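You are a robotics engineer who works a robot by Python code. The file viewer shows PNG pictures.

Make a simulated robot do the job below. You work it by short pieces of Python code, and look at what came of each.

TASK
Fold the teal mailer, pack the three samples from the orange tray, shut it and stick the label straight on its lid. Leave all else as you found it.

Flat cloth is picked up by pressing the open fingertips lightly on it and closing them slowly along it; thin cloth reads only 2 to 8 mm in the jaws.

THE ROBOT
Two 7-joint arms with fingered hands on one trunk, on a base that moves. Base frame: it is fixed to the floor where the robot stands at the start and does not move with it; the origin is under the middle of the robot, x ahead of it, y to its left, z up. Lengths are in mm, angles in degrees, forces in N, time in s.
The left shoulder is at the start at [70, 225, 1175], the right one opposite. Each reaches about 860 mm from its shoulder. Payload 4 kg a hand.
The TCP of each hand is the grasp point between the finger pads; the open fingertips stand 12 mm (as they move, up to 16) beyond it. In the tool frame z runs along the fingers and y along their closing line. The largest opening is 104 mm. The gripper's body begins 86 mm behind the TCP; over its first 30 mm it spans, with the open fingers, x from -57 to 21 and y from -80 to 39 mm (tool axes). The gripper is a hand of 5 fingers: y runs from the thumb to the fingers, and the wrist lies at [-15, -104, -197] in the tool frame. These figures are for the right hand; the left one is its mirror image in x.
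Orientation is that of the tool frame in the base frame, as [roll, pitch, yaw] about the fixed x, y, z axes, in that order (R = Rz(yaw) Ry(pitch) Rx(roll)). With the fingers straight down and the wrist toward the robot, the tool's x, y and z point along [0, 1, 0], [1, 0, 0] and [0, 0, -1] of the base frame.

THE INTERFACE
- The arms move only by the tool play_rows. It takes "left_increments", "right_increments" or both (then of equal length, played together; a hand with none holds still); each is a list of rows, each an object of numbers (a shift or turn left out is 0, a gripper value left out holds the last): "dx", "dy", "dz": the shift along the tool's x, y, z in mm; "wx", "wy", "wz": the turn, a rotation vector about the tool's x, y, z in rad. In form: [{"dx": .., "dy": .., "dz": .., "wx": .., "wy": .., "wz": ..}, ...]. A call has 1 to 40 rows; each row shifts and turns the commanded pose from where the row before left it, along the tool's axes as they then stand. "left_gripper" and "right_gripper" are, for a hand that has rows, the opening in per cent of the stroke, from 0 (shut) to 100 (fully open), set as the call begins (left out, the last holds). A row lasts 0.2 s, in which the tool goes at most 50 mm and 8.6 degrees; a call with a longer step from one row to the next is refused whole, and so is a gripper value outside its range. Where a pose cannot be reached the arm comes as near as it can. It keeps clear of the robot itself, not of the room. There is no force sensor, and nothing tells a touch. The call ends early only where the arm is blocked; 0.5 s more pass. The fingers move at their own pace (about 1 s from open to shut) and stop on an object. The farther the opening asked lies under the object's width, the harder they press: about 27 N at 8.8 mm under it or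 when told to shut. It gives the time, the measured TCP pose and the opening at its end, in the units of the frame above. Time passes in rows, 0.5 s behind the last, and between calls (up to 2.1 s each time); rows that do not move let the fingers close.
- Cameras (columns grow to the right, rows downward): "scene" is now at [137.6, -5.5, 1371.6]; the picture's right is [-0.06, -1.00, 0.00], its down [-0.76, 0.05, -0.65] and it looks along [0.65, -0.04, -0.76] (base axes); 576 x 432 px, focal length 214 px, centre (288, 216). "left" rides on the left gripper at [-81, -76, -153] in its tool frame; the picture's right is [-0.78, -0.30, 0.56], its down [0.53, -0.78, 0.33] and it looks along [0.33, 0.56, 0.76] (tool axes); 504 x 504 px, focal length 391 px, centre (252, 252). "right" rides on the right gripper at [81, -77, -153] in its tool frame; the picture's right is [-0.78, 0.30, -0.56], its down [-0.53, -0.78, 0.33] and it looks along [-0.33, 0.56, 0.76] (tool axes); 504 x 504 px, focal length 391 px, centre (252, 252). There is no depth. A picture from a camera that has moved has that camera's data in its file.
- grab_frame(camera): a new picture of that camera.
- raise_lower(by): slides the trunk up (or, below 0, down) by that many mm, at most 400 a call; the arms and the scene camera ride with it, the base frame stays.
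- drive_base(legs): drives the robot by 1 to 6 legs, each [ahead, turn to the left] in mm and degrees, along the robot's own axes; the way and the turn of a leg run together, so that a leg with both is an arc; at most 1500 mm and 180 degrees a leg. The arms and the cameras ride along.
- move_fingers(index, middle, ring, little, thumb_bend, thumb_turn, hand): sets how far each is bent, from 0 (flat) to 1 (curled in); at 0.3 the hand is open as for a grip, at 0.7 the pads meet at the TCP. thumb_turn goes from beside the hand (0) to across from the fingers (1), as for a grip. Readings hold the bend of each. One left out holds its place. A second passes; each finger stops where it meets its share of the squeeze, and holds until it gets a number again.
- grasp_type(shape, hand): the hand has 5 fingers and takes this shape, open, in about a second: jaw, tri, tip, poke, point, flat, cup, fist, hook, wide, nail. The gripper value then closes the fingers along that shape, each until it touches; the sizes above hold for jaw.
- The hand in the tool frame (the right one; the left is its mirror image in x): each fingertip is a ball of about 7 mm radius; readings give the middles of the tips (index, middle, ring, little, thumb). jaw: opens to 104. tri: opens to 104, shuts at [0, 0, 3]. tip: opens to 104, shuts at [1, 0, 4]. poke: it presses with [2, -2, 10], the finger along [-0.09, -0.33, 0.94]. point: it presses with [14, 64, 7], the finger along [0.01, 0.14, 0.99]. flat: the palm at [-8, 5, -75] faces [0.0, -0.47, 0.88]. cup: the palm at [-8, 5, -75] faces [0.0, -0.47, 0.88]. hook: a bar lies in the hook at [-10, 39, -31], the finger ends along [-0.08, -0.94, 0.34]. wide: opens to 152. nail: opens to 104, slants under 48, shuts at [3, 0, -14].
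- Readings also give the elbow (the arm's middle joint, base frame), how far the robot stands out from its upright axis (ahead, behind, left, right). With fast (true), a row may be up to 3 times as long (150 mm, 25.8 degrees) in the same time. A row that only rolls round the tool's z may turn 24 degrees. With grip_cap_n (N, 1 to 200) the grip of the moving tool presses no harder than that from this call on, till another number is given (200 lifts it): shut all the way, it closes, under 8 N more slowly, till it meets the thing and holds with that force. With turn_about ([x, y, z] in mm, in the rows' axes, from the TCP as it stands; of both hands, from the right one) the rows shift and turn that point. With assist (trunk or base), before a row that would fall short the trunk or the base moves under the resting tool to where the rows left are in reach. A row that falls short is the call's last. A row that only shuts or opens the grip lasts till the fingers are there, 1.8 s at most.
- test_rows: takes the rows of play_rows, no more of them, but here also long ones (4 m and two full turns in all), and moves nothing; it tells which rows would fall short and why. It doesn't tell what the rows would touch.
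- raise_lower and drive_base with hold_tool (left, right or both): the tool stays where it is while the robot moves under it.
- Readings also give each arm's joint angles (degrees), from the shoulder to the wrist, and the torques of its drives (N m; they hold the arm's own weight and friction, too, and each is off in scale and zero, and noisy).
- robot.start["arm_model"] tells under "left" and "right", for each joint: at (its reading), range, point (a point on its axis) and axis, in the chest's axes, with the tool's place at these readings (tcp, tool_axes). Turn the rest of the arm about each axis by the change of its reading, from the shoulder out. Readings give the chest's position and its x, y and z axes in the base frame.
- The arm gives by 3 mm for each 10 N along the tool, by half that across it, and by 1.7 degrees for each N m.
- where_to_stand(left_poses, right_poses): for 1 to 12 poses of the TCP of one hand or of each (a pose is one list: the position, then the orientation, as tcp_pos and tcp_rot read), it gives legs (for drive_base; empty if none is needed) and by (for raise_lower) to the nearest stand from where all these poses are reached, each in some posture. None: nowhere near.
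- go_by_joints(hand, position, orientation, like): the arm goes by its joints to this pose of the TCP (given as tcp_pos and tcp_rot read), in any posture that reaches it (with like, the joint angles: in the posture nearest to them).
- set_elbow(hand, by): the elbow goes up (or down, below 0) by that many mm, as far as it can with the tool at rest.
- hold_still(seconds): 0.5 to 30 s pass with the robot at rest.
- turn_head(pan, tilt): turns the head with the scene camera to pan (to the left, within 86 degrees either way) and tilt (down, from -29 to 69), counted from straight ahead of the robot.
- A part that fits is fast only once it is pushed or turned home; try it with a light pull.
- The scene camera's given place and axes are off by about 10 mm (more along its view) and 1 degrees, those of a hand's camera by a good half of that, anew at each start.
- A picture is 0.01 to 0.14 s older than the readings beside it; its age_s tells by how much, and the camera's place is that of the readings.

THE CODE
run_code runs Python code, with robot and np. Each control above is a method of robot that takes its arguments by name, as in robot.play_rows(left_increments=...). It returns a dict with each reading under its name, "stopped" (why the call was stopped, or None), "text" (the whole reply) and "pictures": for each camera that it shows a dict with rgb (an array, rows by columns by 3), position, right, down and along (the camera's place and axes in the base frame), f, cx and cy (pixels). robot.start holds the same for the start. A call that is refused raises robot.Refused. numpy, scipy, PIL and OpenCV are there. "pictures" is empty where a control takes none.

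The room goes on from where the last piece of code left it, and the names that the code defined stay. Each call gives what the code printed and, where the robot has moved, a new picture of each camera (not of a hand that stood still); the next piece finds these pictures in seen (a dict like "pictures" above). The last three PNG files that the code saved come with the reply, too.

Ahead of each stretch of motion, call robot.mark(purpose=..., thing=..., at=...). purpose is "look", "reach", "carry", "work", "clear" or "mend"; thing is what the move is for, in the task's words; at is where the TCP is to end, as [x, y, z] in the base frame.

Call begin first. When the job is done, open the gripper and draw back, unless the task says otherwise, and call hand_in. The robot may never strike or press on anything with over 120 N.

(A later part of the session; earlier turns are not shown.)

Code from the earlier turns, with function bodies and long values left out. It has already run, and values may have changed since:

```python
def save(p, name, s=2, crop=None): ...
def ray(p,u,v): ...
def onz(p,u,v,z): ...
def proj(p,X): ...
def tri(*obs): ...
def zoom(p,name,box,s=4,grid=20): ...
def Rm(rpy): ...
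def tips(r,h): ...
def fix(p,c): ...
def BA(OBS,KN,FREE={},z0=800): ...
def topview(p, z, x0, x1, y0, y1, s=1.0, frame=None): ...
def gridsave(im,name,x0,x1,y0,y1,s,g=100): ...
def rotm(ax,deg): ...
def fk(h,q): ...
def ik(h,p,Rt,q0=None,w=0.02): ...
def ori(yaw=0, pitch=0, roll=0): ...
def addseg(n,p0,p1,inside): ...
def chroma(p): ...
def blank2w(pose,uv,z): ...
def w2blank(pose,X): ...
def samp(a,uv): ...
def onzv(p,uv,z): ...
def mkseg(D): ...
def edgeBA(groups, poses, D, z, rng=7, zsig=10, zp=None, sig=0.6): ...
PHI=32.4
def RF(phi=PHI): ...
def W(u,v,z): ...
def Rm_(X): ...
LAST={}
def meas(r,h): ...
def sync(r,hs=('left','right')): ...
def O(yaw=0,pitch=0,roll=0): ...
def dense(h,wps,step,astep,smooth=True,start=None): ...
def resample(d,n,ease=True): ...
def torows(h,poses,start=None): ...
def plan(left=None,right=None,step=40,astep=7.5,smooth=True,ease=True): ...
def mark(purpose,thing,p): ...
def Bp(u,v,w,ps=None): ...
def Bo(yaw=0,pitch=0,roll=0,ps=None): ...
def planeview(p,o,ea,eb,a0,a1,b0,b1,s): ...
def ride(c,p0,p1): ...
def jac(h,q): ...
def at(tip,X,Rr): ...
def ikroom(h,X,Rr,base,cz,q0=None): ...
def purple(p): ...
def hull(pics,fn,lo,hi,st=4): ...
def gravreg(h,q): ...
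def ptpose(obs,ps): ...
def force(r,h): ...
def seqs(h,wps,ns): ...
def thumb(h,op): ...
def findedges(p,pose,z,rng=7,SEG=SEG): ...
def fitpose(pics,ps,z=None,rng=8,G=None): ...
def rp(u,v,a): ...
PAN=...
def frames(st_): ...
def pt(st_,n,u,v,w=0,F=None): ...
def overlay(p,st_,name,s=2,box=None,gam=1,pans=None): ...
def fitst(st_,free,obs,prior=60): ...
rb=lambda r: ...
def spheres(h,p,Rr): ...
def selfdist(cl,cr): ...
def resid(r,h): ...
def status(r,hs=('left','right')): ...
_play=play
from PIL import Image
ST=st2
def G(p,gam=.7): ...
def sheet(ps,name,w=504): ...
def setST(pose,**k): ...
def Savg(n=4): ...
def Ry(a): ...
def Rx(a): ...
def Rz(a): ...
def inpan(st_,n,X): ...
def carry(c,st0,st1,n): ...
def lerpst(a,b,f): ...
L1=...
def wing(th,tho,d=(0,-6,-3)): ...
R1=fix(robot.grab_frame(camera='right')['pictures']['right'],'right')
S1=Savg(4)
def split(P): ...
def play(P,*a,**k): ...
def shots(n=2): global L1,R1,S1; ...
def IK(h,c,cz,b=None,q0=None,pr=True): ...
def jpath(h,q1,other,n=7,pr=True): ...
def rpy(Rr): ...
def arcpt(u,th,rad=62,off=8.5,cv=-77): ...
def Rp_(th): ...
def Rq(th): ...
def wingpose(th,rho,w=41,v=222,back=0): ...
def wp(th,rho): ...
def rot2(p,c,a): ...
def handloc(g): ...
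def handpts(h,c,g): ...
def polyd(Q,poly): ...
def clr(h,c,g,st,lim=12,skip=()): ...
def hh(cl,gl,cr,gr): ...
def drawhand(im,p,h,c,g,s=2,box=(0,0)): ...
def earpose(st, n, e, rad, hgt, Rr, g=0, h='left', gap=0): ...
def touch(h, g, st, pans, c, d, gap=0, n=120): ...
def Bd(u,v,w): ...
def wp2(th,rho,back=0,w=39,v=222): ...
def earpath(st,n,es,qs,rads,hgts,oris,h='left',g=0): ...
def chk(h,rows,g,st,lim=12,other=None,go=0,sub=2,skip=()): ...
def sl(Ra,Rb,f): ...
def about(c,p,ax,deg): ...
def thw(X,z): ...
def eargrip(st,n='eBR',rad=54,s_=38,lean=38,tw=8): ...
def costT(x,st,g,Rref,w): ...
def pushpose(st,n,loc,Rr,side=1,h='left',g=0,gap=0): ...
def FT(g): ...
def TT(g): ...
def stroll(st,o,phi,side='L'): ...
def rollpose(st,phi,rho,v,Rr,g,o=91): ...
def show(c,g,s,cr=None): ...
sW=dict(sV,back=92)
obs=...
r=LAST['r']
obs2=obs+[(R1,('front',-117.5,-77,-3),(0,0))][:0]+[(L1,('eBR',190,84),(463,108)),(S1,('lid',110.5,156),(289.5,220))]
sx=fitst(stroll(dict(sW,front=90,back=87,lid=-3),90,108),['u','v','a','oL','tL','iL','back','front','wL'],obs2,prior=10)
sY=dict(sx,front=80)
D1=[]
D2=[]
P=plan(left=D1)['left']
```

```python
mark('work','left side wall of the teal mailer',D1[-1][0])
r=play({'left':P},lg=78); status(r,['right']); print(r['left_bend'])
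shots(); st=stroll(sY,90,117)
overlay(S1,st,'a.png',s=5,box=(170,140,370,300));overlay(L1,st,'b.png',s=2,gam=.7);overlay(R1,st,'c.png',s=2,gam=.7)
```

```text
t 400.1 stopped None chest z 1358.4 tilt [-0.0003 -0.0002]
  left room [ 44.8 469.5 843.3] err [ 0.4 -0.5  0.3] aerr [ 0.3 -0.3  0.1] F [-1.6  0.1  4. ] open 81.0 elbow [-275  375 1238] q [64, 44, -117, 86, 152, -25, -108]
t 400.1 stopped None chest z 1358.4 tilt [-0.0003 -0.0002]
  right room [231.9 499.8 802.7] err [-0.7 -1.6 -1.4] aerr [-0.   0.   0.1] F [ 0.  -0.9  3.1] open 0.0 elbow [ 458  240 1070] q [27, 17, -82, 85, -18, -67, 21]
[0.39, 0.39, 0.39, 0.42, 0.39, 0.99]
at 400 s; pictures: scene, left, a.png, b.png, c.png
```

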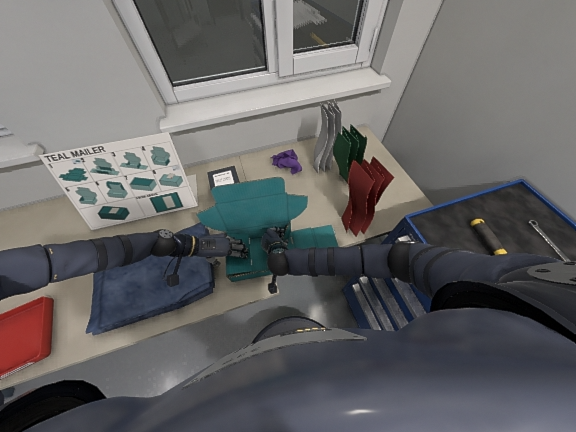

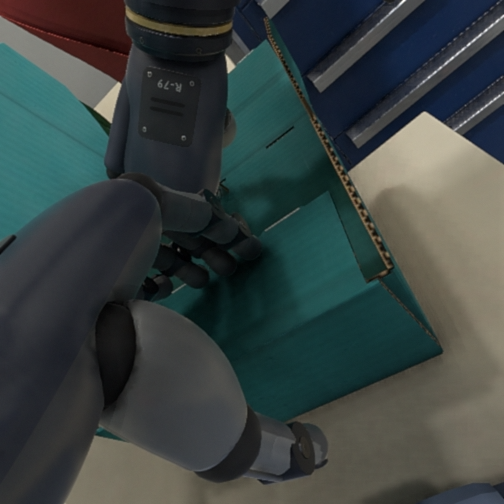

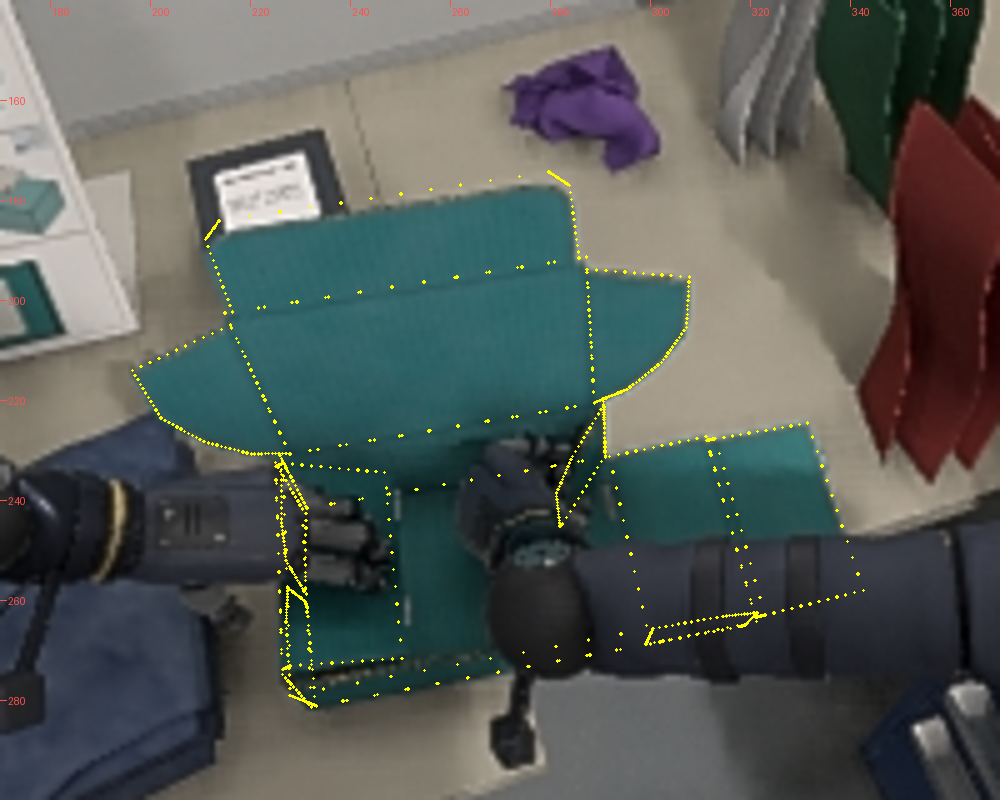

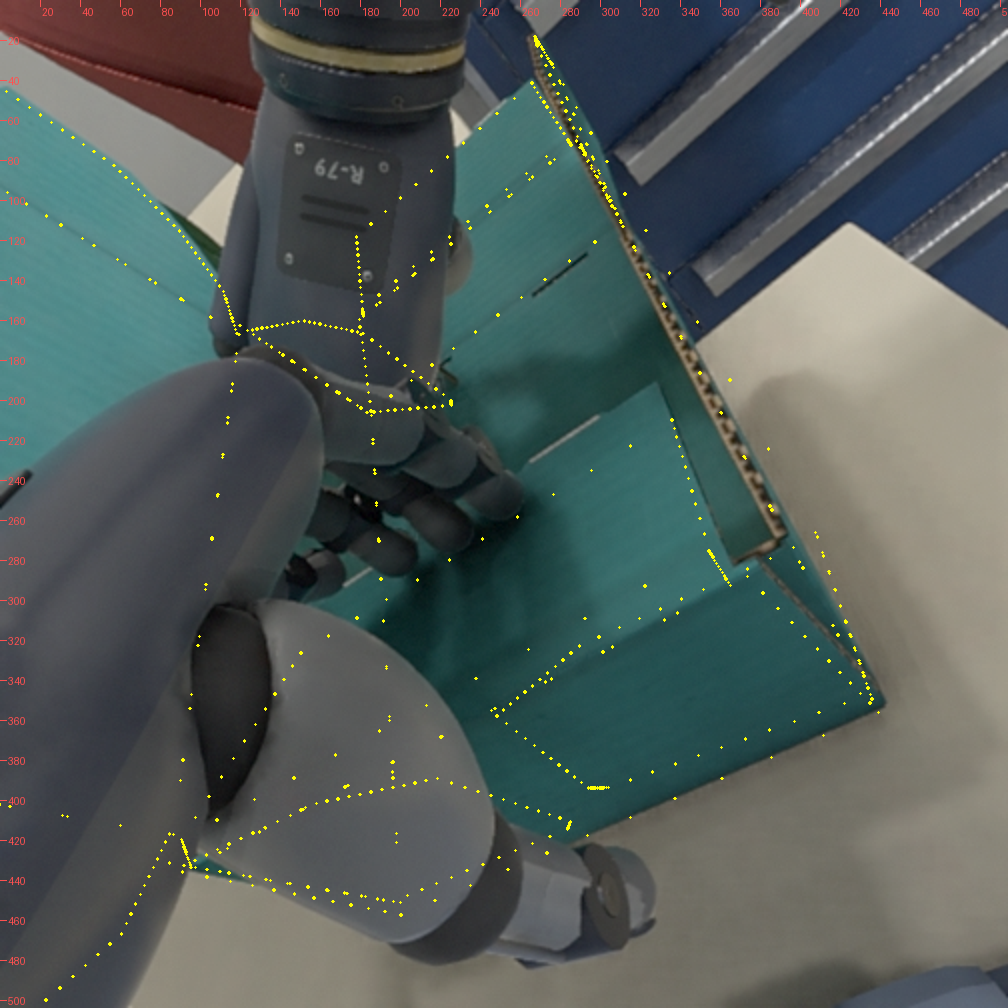

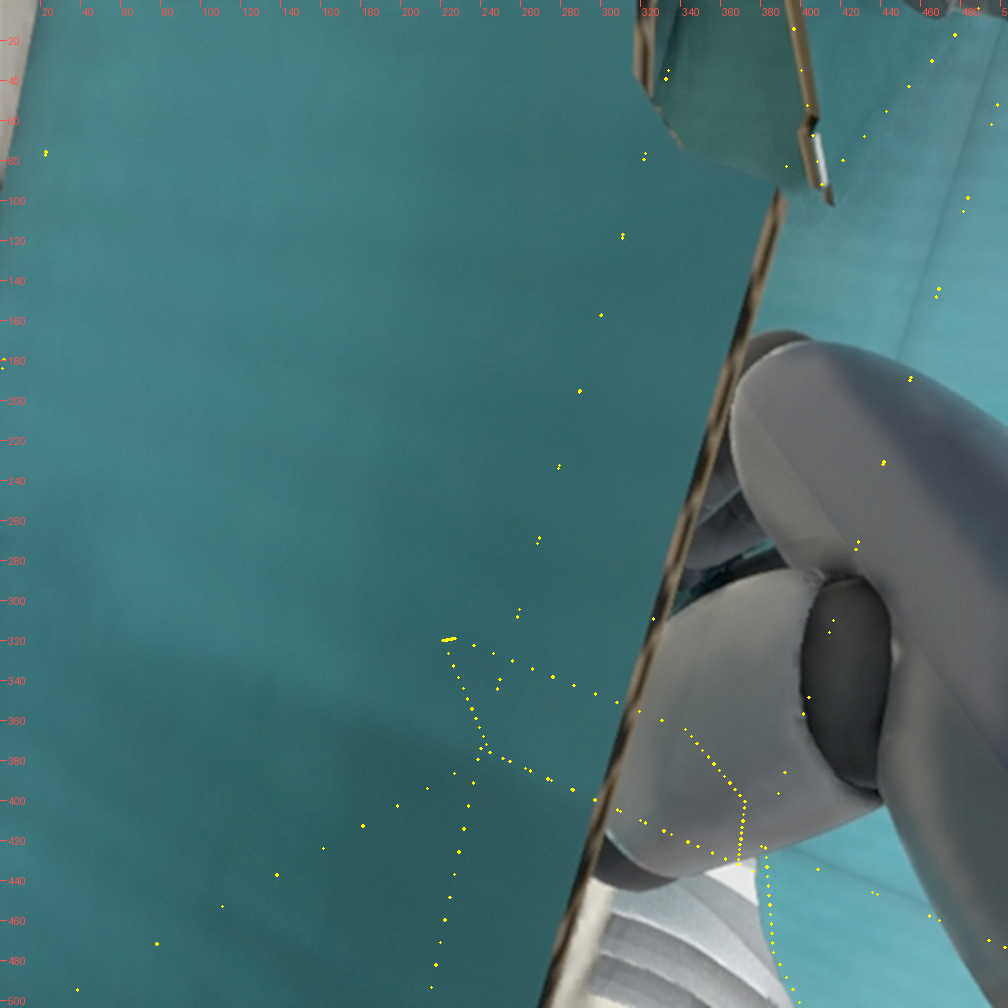

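```python
E1=at(TT(34),Bp(-131.5,-16,46),Bo(-91,4)); E2=(Bp(-117.5,-15,42),Bo(-94,0))
print(inpan(sx,'base',E1[0]).round(),inpan(sx,'base',E1[0]+E1[1]@FT(34)).round())
t=play({'left':seqs('left',[E1,E2],[3,3])},test=True); assert 'short' not in t['text']
mark('work','left side wall of the teal mailer',E2[0])
r=play({'left':seqs('left',[E1],[3])},lg=34)
r=play({'left':seqs('left',[E2,E2],[2,4])},lg=0); status(r,['right']); print(r['left_bend'],[inpan(sx,'base',t).round() for t in tips(r,'left')])
print(r['text'][-300:])
shots(); st=stroll(sY,90,180)
overlay(S1,st,'a.png',s=5,box=(170,140,370,300));zoom(G(L1,.7),'b.png',(0,0,504,504),2);zoom(G(R1,.7),'c.png',(250,0,504,250),4)
```

```text
[-106.  -16.   52.] [-81. -23.  48.]
6 rows: every row is in reach
left fingertips at the last pose, as now bent (base frame): [[433.0, 179.0, 819.0], [450.0, 185.0, 819.0], [465.0, 191.0, 823.0], [477.0, 199.0, 836.0], [405.0, 271.0, 820.0]]
t 401.2 stopped None chest z 1357.0 tilt [ 0.0001 -0.0002]
  left room [ 47.5 474.6 833.3] err [ 1.1 -0.3  0.2] aerr [ 0.3 -0.1  0.1] F [0.8 0.4 1.5] open 59.9 elbow [-251  403 1250] q [69, 39, -123, 86, 142, -22, -96]
t 403.1 stopped None chest z 1357.2 tilt [-0.0001 -0.0001]
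  left room [ 36.4 478.7 822.5] err [ 1.   0.9 -0.5] aerr [ 0.2 -0.1  0.1] F [1.5 0.2 1.4] open 41.4 elbow [-243  408 1252] q [69, 37, -124, 84, 135, -24, -91]
t 403.1 stopped None chest z 1357.2 tilt [-0.0001 -0.0001]
  right room [231.8 499.3 802.6] err [-0.8 -2.  -1.5] aerr [-0.   0.   0.3] F [-3.1  0.4  0.4] open 0.0 elbow [ 458  240 1070] q [27, 17, -82, 85, -18, -67, 21]
[0.5, 0.5, 0.49, 0.54, 0.6, 1.0] [array([-84., -23.,  37.]), array([-82.,  -5.,  38.]), array([-81.,  12.,  40.]), array([-83.,  27.,  54.]), array([-136.,  -14.,   40.])]
 [150.0, -60.0]
trunk travel left (down, up): [-853.0, 87.0]
robot x, y, heading: [113.9, -92.6, 26.9]
stands out: [492.0, 270.0, 492.0, 370.0]
chest position: [114.1, -89.8, 1357.2]
chest axes: [[0.8906, 0.4547, 0.0001], [-0.4547, 0.8906, 0.0], [-0.0001, -0.0001, 1.0]]
head pan, tilt: [-12.1, 58.0]
at 403 s; pictures: scene, left, a.png, b.png, c.png
```

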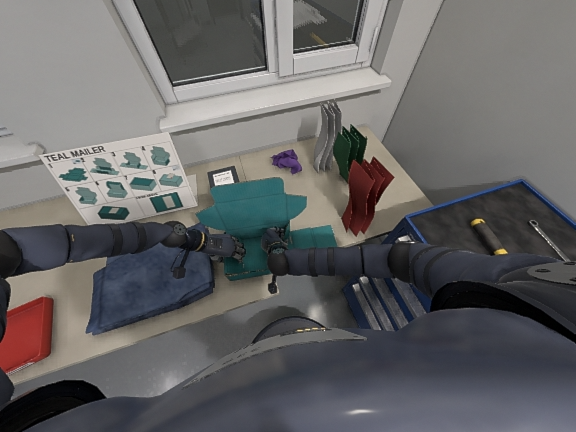

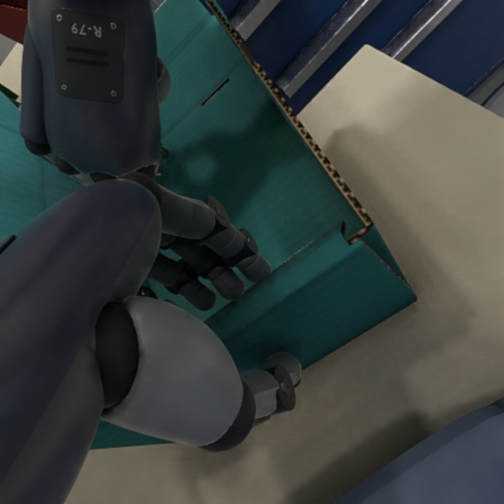

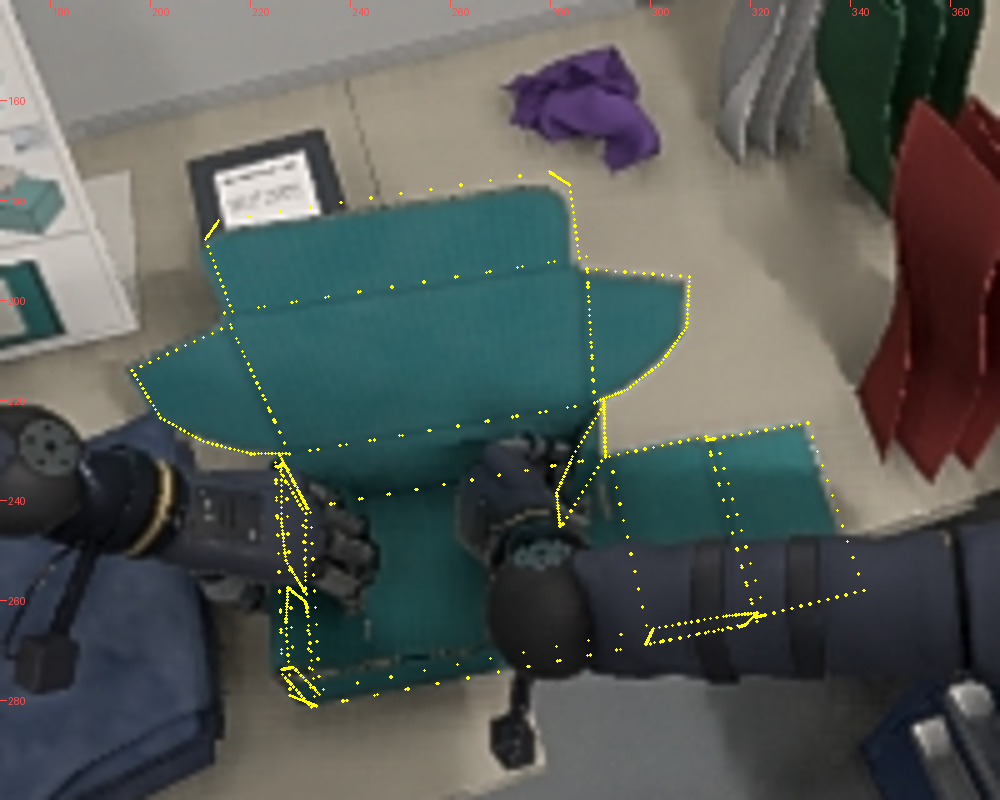

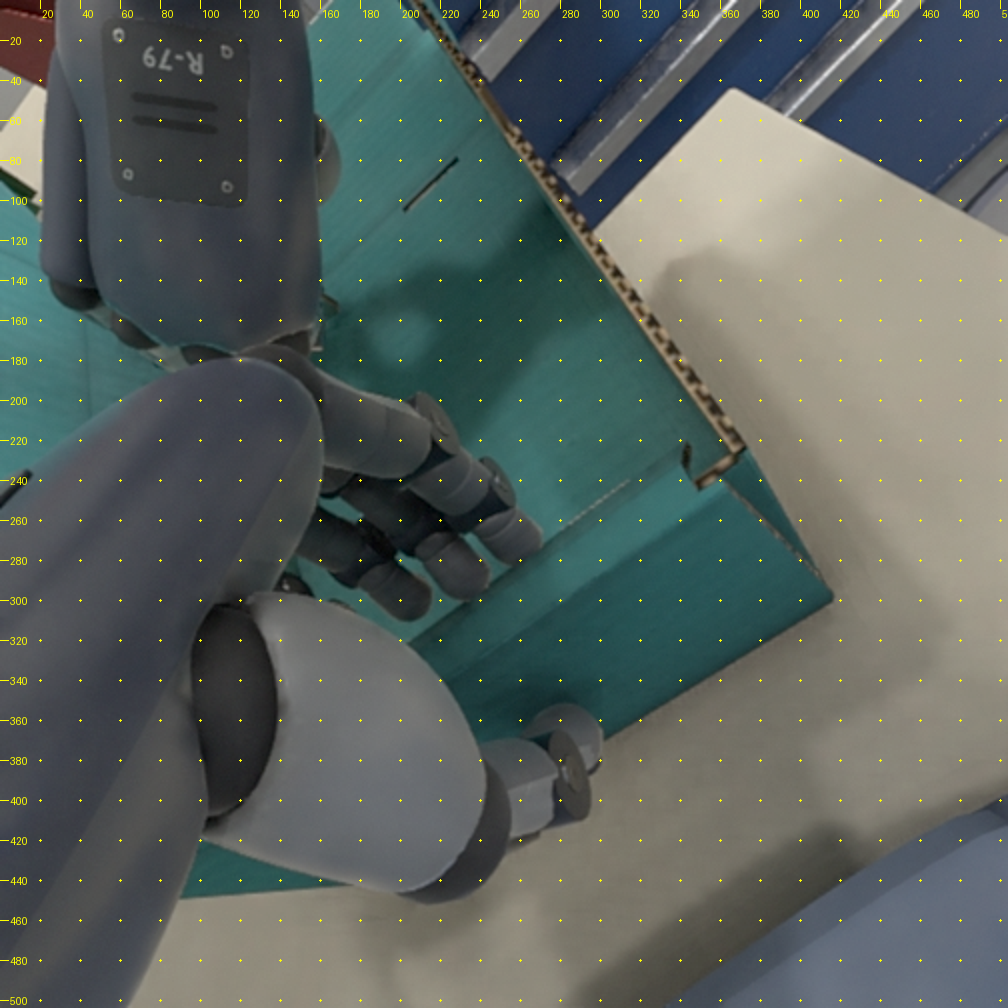

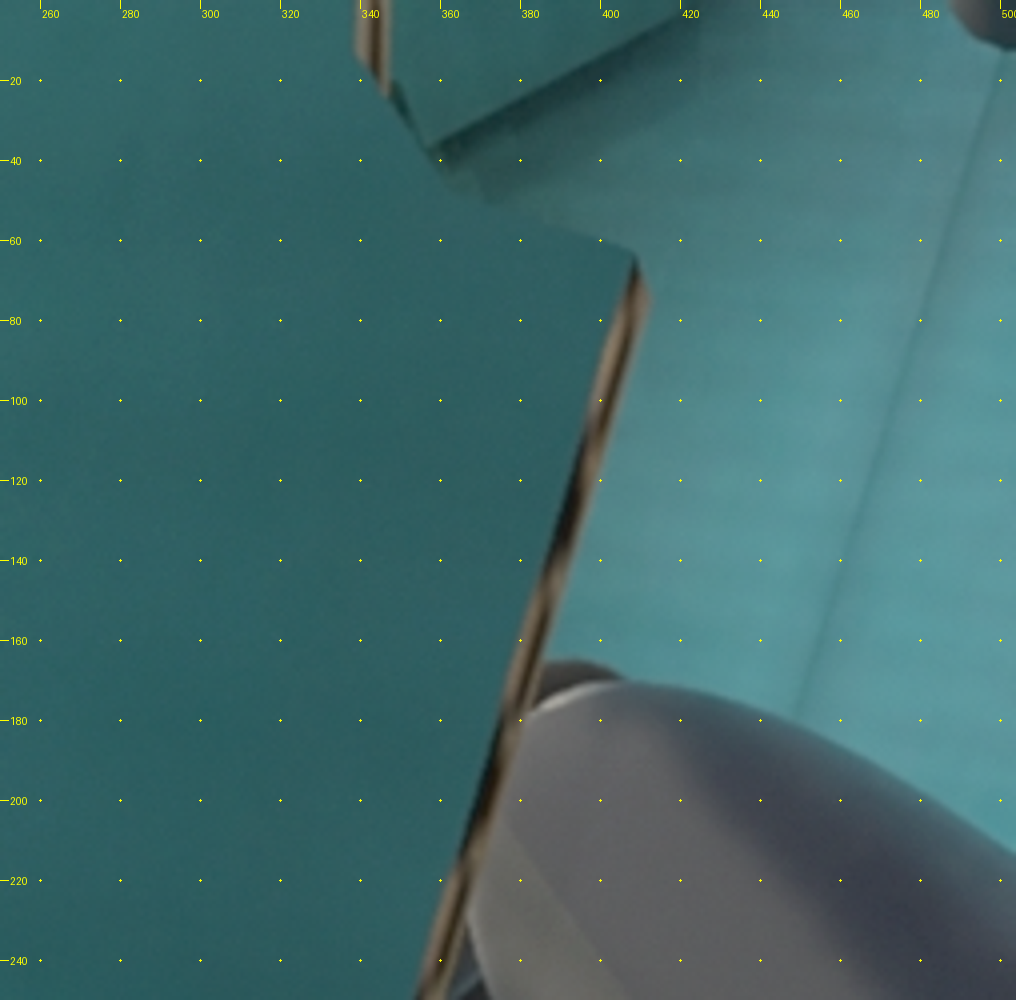

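```python
import inspect
shots()
print(sx)
print(LAST['r']['text'])
```

```text
{'u': 153.8, 'v': 477.2, 'a': -7.6, 'z': 0, 'pit': 0, 'rol': 0, 'lid': -3, 'back': 86.7, 'wL': 4.0, 'front': 85.0, 'tuck': 0, 'eBL': 88, 'eFL': 90, 'oL': 91.4, 'wR': 0, 'eBR': 128.8, 'oR': 4.1, 'tL': 50.3, 'iL': 51.0}
time_s: 403.1
left_tcp_pos: [423.7, 225.8, 822.5]
left_tcp_rot: [179.9, -0.2, 20.9]
left_opening: 41.4
left_shape: jaw
left_bend: [0.5, 0.5, 0.49, 0.54, 0.6, 1.0]
left_fingertips: [[-6.4, 32.6, 4.6], [11.7, 33.9, 4.0], [28.1, 34.2, 1.2], [43.4, 30.9, -12.6], [-1.0, -19.4, 1.7]]
left_joint angles: [69.4, 37.2, -124.5, 83.8, 134.7, -23.9, -90.6]
left_joint torques: [16.26, 2.64, 2.86, -0.37, 0.11, -0.08, -0.09]
left_elbow: [214.1, 423.4, 1252.1]
right_tcp_pos: [545.8, 71.8, 802.6]
right_tcp_rot: [-163.9, 42.2, 177.4]
right_opening: 0.0
right_shape: jaw
right_bend: [0.73, 0.74, 0.73, 0.72, 0.62, 1.0]
right_fingertips: [[5.0, -5.6, 1.1], [-10.4, -5.0, -0.2], [-26.3, -3.5, -1.3], [-42.9, 2.4, -12.7], [-4.0, -16.9, 2.5]]
right_joint angles: [27.2, 16.9, -82.1, 85.2, -18.0, -66.8, 21.0]
right_joint torques: [11.44, -0.42, 4.13, 3.08, -0.57, -0.5, -0.07]
right_elbow: [448.4, -258.4, 1070.3]
left joints allow a turn about the tool's z of: [150.0, -60.0]
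trunk travel left (down, up): [-853.0, 87.0]
robot x, y, heading: [113.9, -92.6, 26.9]
stands out: [492.0, 270.0, 492.0, 370.0]
chest position: [114.1, -89.8, 1357.2]
chest axes: [[0.8906, 0.4547, 0.0001], [-0.4547, 0.8906, 0.0], [-0.0001, -0.0001, 1.0]]
head pan, tilt: [-12.1, 58.0]
at 403 s; pictures: none, as the robot has not moved
```

```python
zoom(dict(rgb=G(S1,0.8)['rgb']) if isinstance(G(S1,0.8),dict) else S1,'a.png',(170,140,370,300),5)
Image.fromarray(np.asarray(L1['rgb']).astype(np.uint8)).resize((1008,1008),Image.BICUBIC).save('b.png')
Image.fromarray(np.asarray(R1['rgb']).astype(np.uint8)).resize((1008,1008),Image.BICUBIC).save('c.png')
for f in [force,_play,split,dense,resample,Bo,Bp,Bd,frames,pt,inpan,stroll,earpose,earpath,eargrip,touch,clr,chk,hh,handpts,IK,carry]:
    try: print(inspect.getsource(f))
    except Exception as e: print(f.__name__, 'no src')
print(PAN)
```

```text
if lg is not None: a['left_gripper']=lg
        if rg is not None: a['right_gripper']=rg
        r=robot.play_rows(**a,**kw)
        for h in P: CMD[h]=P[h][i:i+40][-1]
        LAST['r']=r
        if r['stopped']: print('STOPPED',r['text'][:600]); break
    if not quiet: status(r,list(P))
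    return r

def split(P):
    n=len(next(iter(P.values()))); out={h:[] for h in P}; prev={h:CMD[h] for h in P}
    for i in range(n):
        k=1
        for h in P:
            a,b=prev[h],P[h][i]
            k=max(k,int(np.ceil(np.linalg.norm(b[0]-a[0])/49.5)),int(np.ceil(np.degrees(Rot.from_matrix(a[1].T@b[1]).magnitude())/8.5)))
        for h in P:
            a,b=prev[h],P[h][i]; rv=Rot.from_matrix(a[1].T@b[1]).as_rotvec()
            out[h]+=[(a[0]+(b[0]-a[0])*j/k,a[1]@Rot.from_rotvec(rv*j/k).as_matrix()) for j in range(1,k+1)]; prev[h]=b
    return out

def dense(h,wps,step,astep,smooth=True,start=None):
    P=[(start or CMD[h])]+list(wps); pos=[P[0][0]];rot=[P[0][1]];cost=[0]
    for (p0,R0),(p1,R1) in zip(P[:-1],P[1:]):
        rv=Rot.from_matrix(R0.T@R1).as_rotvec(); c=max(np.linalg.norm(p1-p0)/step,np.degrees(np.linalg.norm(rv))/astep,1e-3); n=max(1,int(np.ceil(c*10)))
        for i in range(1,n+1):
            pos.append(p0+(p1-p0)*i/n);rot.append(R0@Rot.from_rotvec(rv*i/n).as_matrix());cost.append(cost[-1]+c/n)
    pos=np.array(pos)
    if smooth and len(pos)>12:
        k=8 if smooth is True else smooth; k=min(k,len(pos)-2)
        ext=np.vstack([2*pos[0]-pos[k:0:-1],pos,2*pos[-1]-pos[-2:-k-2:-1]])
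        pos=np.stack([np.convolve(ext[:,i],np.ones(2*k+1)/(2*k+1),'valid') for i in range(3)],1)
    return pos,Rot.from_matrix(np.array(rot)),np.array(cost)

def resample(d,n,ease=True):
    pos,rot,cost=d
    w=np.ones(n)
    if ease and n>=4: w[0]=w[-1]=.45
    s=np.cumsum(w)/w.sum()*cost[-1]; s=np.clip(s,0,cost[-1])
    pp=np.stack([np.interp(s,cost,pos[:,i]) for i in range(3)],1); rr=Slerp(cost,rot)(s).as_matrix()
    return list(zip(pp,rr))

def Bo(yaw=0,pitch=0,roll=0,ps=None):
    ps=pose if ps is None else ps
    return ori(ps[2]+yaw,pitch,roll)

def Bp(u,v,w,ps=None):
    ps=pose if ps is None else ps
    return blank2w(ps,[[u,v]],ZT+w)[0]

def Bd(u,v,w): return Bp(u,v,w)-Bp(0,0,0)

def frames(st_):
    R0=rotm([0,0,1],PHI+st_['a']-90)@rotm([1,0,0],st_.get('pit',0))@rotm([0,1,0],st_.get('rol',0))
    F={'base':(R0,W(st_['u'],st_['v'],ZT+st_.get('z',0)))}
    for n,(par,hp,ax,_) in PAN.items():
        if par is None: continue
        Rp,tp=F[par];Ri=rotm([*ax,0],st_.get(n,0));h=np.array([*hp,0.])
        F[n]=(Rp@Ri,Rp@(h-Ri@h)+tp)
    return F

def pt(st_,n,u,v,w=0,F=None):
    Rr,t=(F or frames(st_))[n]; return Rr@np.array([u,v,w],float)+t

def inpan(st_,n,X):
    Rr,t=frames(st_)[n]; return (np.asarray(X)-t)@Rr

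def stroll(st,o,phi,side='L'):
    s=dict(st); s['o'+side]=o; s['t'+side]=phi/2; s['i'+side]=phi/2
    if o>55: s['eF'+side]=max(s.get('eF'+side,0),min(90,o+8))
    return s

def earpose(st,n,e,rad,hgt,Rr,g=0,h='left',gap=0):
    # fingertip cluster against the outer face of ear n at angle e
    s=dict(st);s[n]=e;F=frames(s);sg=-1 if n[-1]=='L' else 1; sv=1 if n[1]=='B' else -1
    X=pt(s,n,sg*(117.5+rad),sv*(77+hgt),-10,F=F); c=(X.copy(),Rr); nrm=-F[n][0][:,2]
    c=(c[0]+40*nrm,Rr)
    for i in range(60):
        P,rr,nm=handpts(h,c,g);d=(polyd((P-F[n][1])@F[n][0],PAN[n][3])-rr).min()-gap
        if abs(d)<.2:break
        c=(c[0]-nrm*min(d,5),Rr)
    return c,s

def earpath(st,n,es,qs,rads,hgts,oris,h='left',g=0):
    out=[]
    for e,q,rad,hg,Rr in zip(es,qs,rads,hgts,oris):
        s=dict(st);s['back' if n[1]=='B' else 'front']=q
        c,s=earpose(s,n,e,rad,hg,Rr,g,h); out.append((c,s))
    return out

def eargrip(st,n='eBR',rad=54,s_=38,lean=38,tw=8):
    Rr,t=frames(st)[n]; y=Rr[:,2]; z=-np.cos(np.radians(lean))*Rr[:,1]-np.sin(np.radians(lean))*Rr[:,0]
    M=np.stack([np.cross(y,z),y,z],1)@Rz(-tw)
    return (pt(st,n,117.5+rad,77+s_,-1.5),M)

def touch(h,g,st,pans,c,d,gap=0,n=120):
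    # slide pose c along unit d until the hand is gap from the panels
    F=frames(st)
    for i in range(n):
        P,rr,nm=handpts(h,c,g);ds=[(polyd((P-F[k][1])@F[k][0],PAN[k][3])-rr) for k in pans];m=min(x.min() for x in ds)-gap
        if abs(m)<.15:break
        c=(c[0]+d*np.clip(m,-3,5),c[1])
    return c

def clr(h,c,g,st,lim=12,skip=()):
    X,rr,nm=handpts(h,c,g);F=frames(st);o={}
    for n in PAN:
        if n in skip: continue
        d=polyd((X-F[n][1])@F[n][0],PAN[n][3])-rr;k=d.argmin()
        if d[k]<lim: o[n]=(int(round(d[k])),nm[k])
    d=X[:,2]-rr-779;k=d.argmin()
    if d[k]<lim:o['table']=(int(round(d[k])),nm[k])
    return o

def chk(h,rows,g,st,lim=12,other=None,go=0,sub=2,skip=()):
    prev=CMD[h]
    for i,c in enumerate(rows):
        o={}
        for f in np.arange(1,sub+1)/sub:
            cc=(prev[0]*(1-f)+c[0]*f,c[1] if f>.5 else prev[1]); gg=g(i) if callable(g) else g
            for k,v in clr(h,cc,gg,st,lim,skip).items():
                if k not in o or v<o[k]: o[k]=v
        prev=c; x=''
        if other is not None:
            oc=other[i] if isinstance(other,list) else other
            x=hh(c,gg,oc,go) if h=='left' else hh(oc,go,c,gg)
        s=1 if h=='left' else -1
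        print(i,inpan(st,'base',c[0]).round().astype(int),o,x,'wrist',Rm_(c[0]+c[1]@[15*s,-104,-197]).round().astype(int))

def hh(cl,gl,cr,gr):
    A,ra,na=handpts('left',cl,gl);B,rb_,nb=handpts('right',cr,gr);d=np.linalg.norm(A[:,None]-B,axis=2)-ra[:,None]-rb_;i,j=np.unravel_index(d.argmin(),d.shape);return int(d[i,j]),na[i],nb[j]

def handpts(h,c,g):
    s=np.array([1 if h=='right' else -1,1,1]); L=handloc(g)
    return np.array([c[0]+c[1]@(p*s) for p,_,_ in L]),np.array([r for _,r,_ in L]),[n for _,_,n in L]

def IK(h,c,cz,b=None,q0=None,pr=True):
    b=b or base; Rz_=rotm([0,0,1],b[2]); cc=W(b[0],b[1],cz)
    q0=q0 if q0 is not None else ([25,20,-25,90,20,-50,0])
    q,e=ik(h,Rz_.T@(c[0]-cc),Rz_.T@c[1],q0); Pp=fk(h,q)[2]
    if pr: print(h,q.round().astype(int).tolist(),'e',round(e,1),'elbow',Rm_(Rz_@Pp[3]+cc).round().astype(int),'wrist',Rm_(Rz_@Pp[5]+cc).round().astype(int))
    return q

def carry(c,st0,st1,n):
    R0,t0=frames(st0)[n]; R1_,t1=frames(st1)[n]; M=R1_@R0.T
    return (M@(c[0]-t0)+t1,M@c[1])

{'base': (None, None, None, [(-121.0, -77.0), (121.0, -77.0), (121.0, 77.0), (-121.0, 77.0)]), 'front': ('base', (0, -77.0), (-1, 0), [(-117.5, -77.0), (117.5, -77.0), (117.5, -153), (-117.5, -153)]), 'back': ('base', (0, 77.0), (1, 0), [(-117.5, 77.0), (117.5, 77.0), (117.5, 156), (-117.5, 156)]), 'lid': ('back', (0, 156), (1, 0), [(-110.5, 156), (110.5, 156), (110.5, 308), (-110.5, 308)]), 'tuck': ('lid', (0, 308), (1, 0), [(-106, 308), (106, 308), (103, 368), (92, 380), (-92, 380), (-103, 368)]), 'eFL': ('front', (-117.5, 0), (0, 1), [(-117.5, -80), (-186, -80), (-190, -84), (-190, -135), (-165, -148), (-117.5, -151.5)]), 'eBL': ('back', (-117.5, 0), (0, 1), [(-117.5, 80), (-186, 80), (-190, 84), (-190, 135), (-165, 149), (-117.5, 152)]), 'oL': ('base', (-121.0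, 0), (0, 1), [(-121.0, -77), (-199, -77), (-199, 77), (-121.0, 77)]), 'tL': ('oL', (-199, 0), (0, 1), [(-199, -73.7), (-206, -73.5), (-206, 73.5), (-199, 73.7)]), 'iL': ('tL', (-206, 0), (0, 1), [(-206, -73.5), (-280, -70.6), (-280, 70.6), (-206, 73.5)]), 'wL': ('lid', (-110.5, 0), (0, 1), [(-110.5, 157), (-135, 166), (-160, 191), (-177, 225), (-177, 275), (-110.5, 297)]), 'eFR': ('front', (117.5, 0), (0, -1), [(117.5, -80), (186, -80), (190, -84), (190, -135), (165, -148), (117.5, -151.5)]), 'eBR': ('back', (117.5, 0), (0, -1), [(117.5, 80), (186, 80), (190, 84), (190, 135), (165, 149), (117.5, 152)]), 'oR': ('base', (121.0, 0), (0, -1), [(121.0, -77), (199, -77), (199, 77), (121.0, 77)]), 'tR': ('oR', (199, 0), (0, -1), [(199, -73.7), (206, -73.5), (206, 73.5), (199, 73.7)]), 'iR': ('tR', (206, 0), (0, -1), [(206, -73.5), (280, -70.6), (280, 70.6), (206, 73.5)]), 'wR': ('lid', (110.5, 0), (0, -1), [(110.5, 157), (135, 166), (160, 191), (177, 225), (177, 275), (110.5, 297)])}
at 403 s; pictures: a.png, b.png, c.png
```

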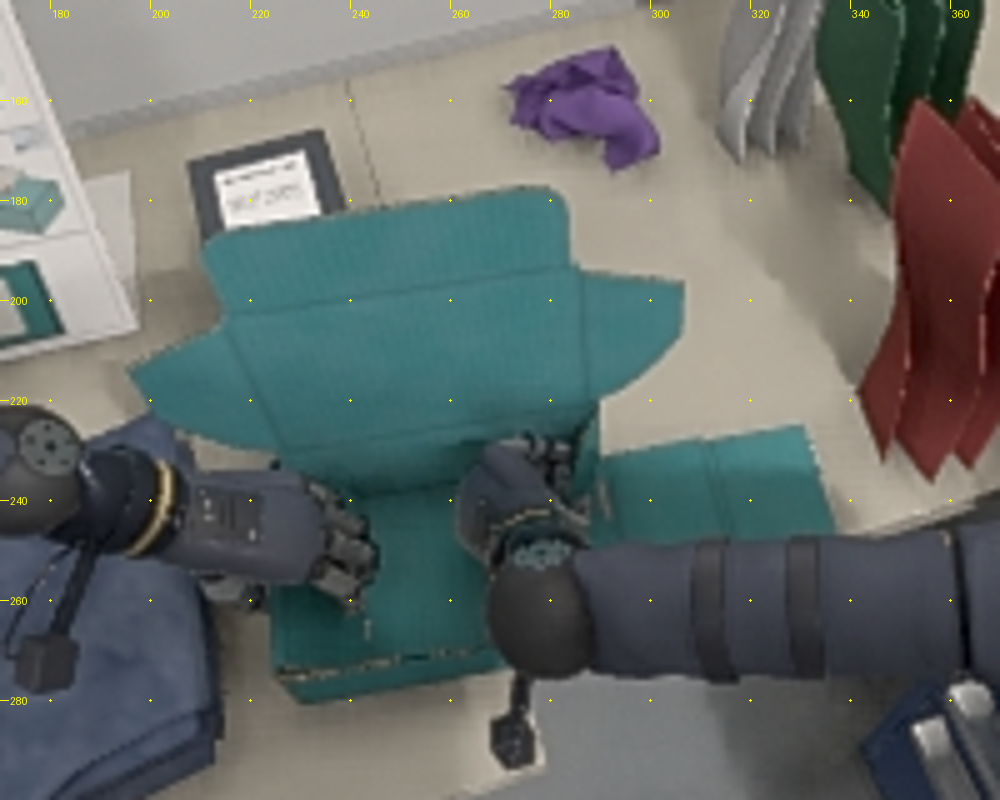

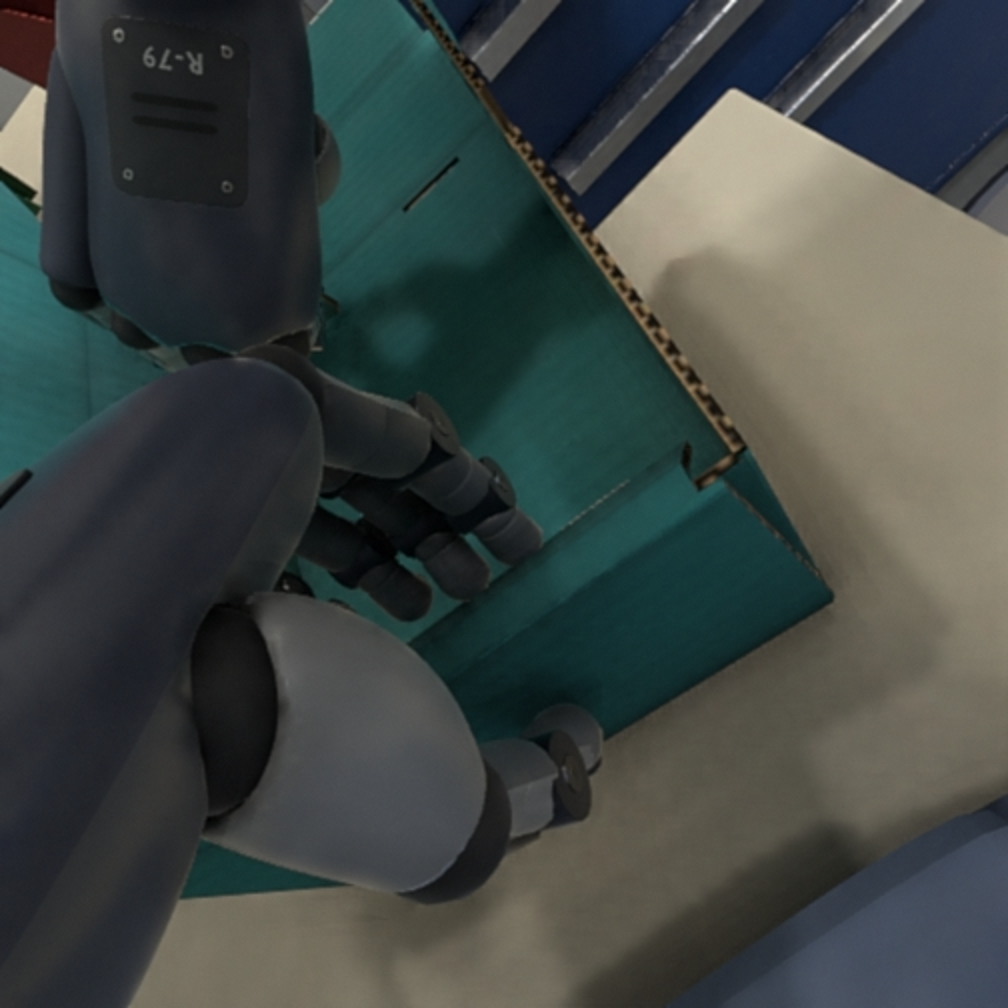

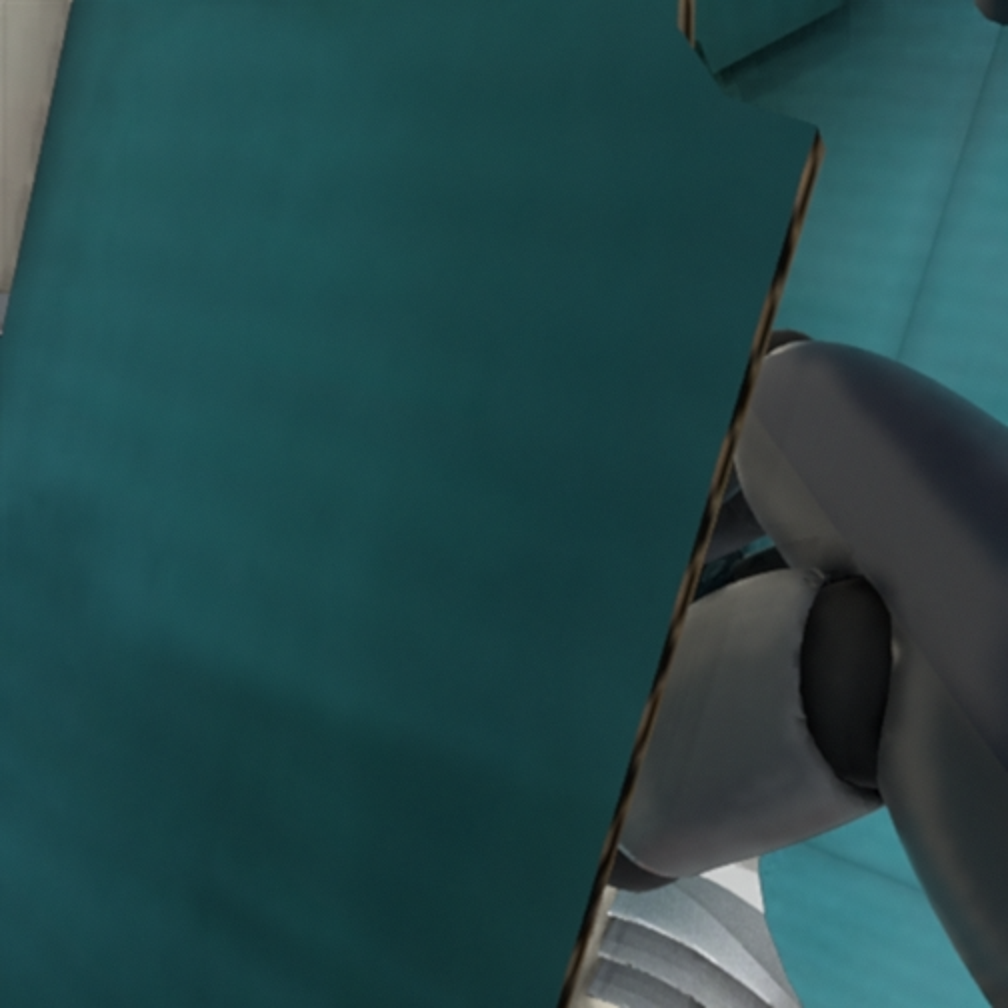

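```python
r=robot.grab_frame(camera='left')
print(r['text'][:900])
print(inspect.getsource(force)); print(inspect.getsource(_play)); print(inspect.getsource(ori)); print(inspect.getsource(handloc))
print([np.round(inpan(sx,'base',x),1) for x in tips(LAST['r'],'left')])
zoom(L1,'a.png',(230,170,450,400),4.5)
```

```text
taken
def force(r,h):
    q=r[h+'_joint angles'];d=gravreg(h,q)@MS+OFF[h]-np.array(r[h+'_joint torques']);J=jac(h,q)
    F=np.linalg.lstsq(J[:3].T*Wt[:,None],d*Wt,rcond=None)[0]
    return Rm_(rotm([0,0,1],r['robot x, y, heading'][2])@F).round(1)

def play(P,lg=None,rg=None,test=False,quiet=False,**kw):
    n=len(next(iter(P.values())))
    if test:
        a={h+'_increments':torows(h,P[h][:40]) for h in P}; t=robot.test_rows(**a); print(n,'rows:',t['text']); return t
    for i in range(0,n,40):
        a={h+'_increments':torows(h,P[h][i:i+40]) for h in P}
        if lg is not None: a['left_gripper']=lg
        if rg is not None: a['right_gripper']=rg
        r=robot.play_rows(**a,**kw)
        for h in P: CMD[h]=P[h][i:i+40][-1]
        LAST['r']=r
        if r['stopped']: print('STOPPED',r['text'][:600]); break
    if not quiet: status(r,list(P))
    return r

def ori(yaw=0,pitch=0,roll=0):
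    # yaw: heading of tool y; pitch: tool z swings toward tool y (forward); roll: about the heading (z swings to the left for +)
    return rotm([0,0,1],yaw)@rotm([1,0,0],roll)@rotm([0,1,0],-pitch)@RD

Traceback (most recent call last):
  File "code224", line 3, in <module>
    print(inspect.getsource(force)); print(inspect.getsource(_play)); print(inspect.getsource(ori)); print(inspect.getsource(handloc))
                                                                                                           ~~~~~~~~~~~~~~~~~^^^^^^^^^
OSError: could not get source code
at 403 s; pictures: none, as the robot has not moved
```

```python
E3=(Bp(-115,-15,42),Bo(-94,0))
mark('work','left side wall of the teal mailer',E3[0])
r=play({'left':seqs('left',[E3],[2])+[E3]*6},lg=0)
print(r['left_bend'],[np.round(inpan(sx,'base',x),1).tolist() for x in tips(r,'left')])
shots(); zoom(L1,'a.png',(230,170,450,400),4.5)
```

```text
t 405.2 stopped None chest z 1358.5 tilt [-0.0002  0.0003]
  left room [ 35.6 476.6 821.9] err [-2.2 -0.9 -1.1] aerr [0.2 0.3 0.2] F [-3.3 -0.5 -0.6] open 27.5 elbow [-245  404 1248] q [68, 38, -123, 84, 132, -25, -89]
[0.58, 0.59, 0.57, 0.59, 0.62, 1.0] [[-94.4, -23.3, 37.2], [-94.2, -7.3, 37.6], [-89.6, 9.2, 40.9], [-90.4, 23.4, 52.8], [-127.3, -18.4, 40.2]]
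at 405 s; pictures: scene, left, a.png
```

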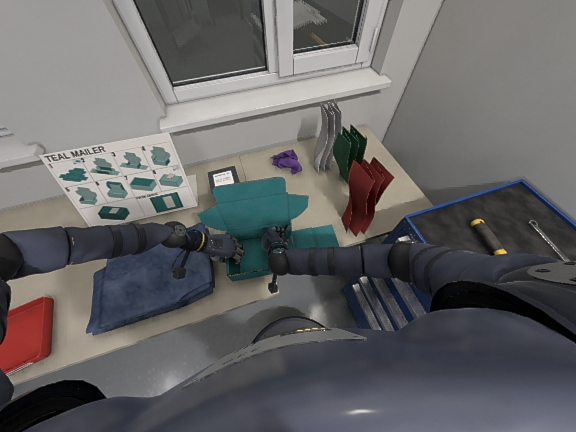

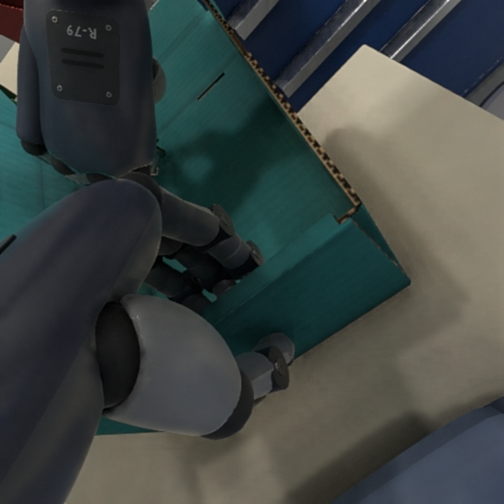

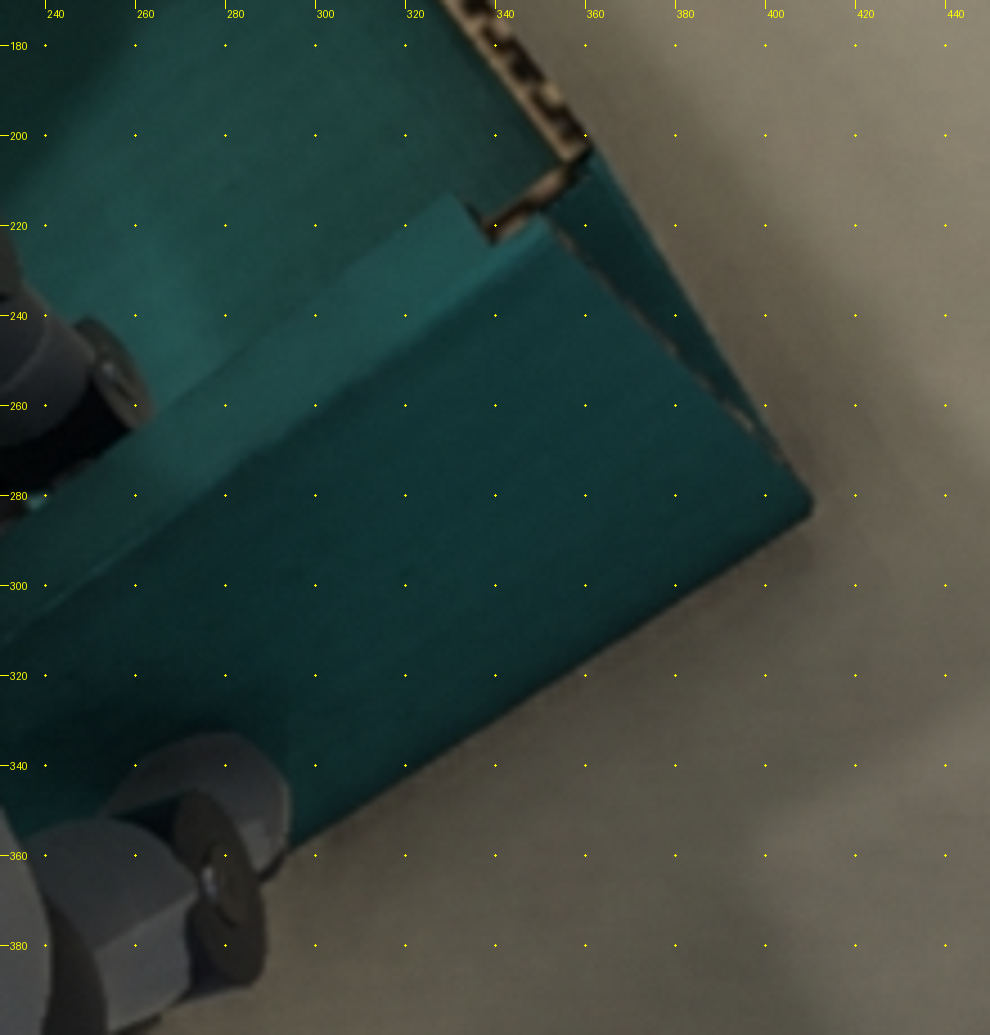

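```python
E4=(Bp(-119,-15,41),Bo(-94,0))
mark('work','left side wall of the teal mailer',E4[0])
r=play({'left':seqs('left',[E4],[3])+[E4]*5},lg=0)
print(r['left_bend'],[np.round(inpan(sx,'base',x),1).tolist() for x in tips(r,'left')]); print(r['text'][:200])
shots(); zoom(L1,'a.png',(230,170,450,400),4.5); zoom(R1,'b.png',(250,0,504,200),4)
```

```text
t 407.1 stopped None chest z 1358.5 tilt [-0.0001  0.0001]
  left room [ 32.4 476.8 821.5] err [-1.5 -1.3 -0.5] aerr [0.  0.2 0.2] F [-4.2 -0.6  1. ] open 16.4 elbow [-247  404 1244] q [68, 38, -122, 83, 132, -25, -89]
[0.64, 0.65, 0.65, 0.64, 0.67, 1.0] [[-104.6, -23.1, 37.7], [-103.9, -6.6, 38.4], [-101.7, 10.5, 41.6], [-100.7, 25.0, 52.1], [-124.4, -17.8, 40.5]]
time_s: 407.1
left_tcp_pos: [419.9, 228.1, 821.5]
left_tcp_rot: [-179.8, 0.0, 21.0]
left_opening: 16.4
left_shape: jaw
left_bend: [0.64, 0.65, 0.65, 0.64, 0.67, 1.0]
left_fingertips: [[-5.5, 16.1, 2.7
at 407 s; pictures: scene, left, a.png, b.png
```

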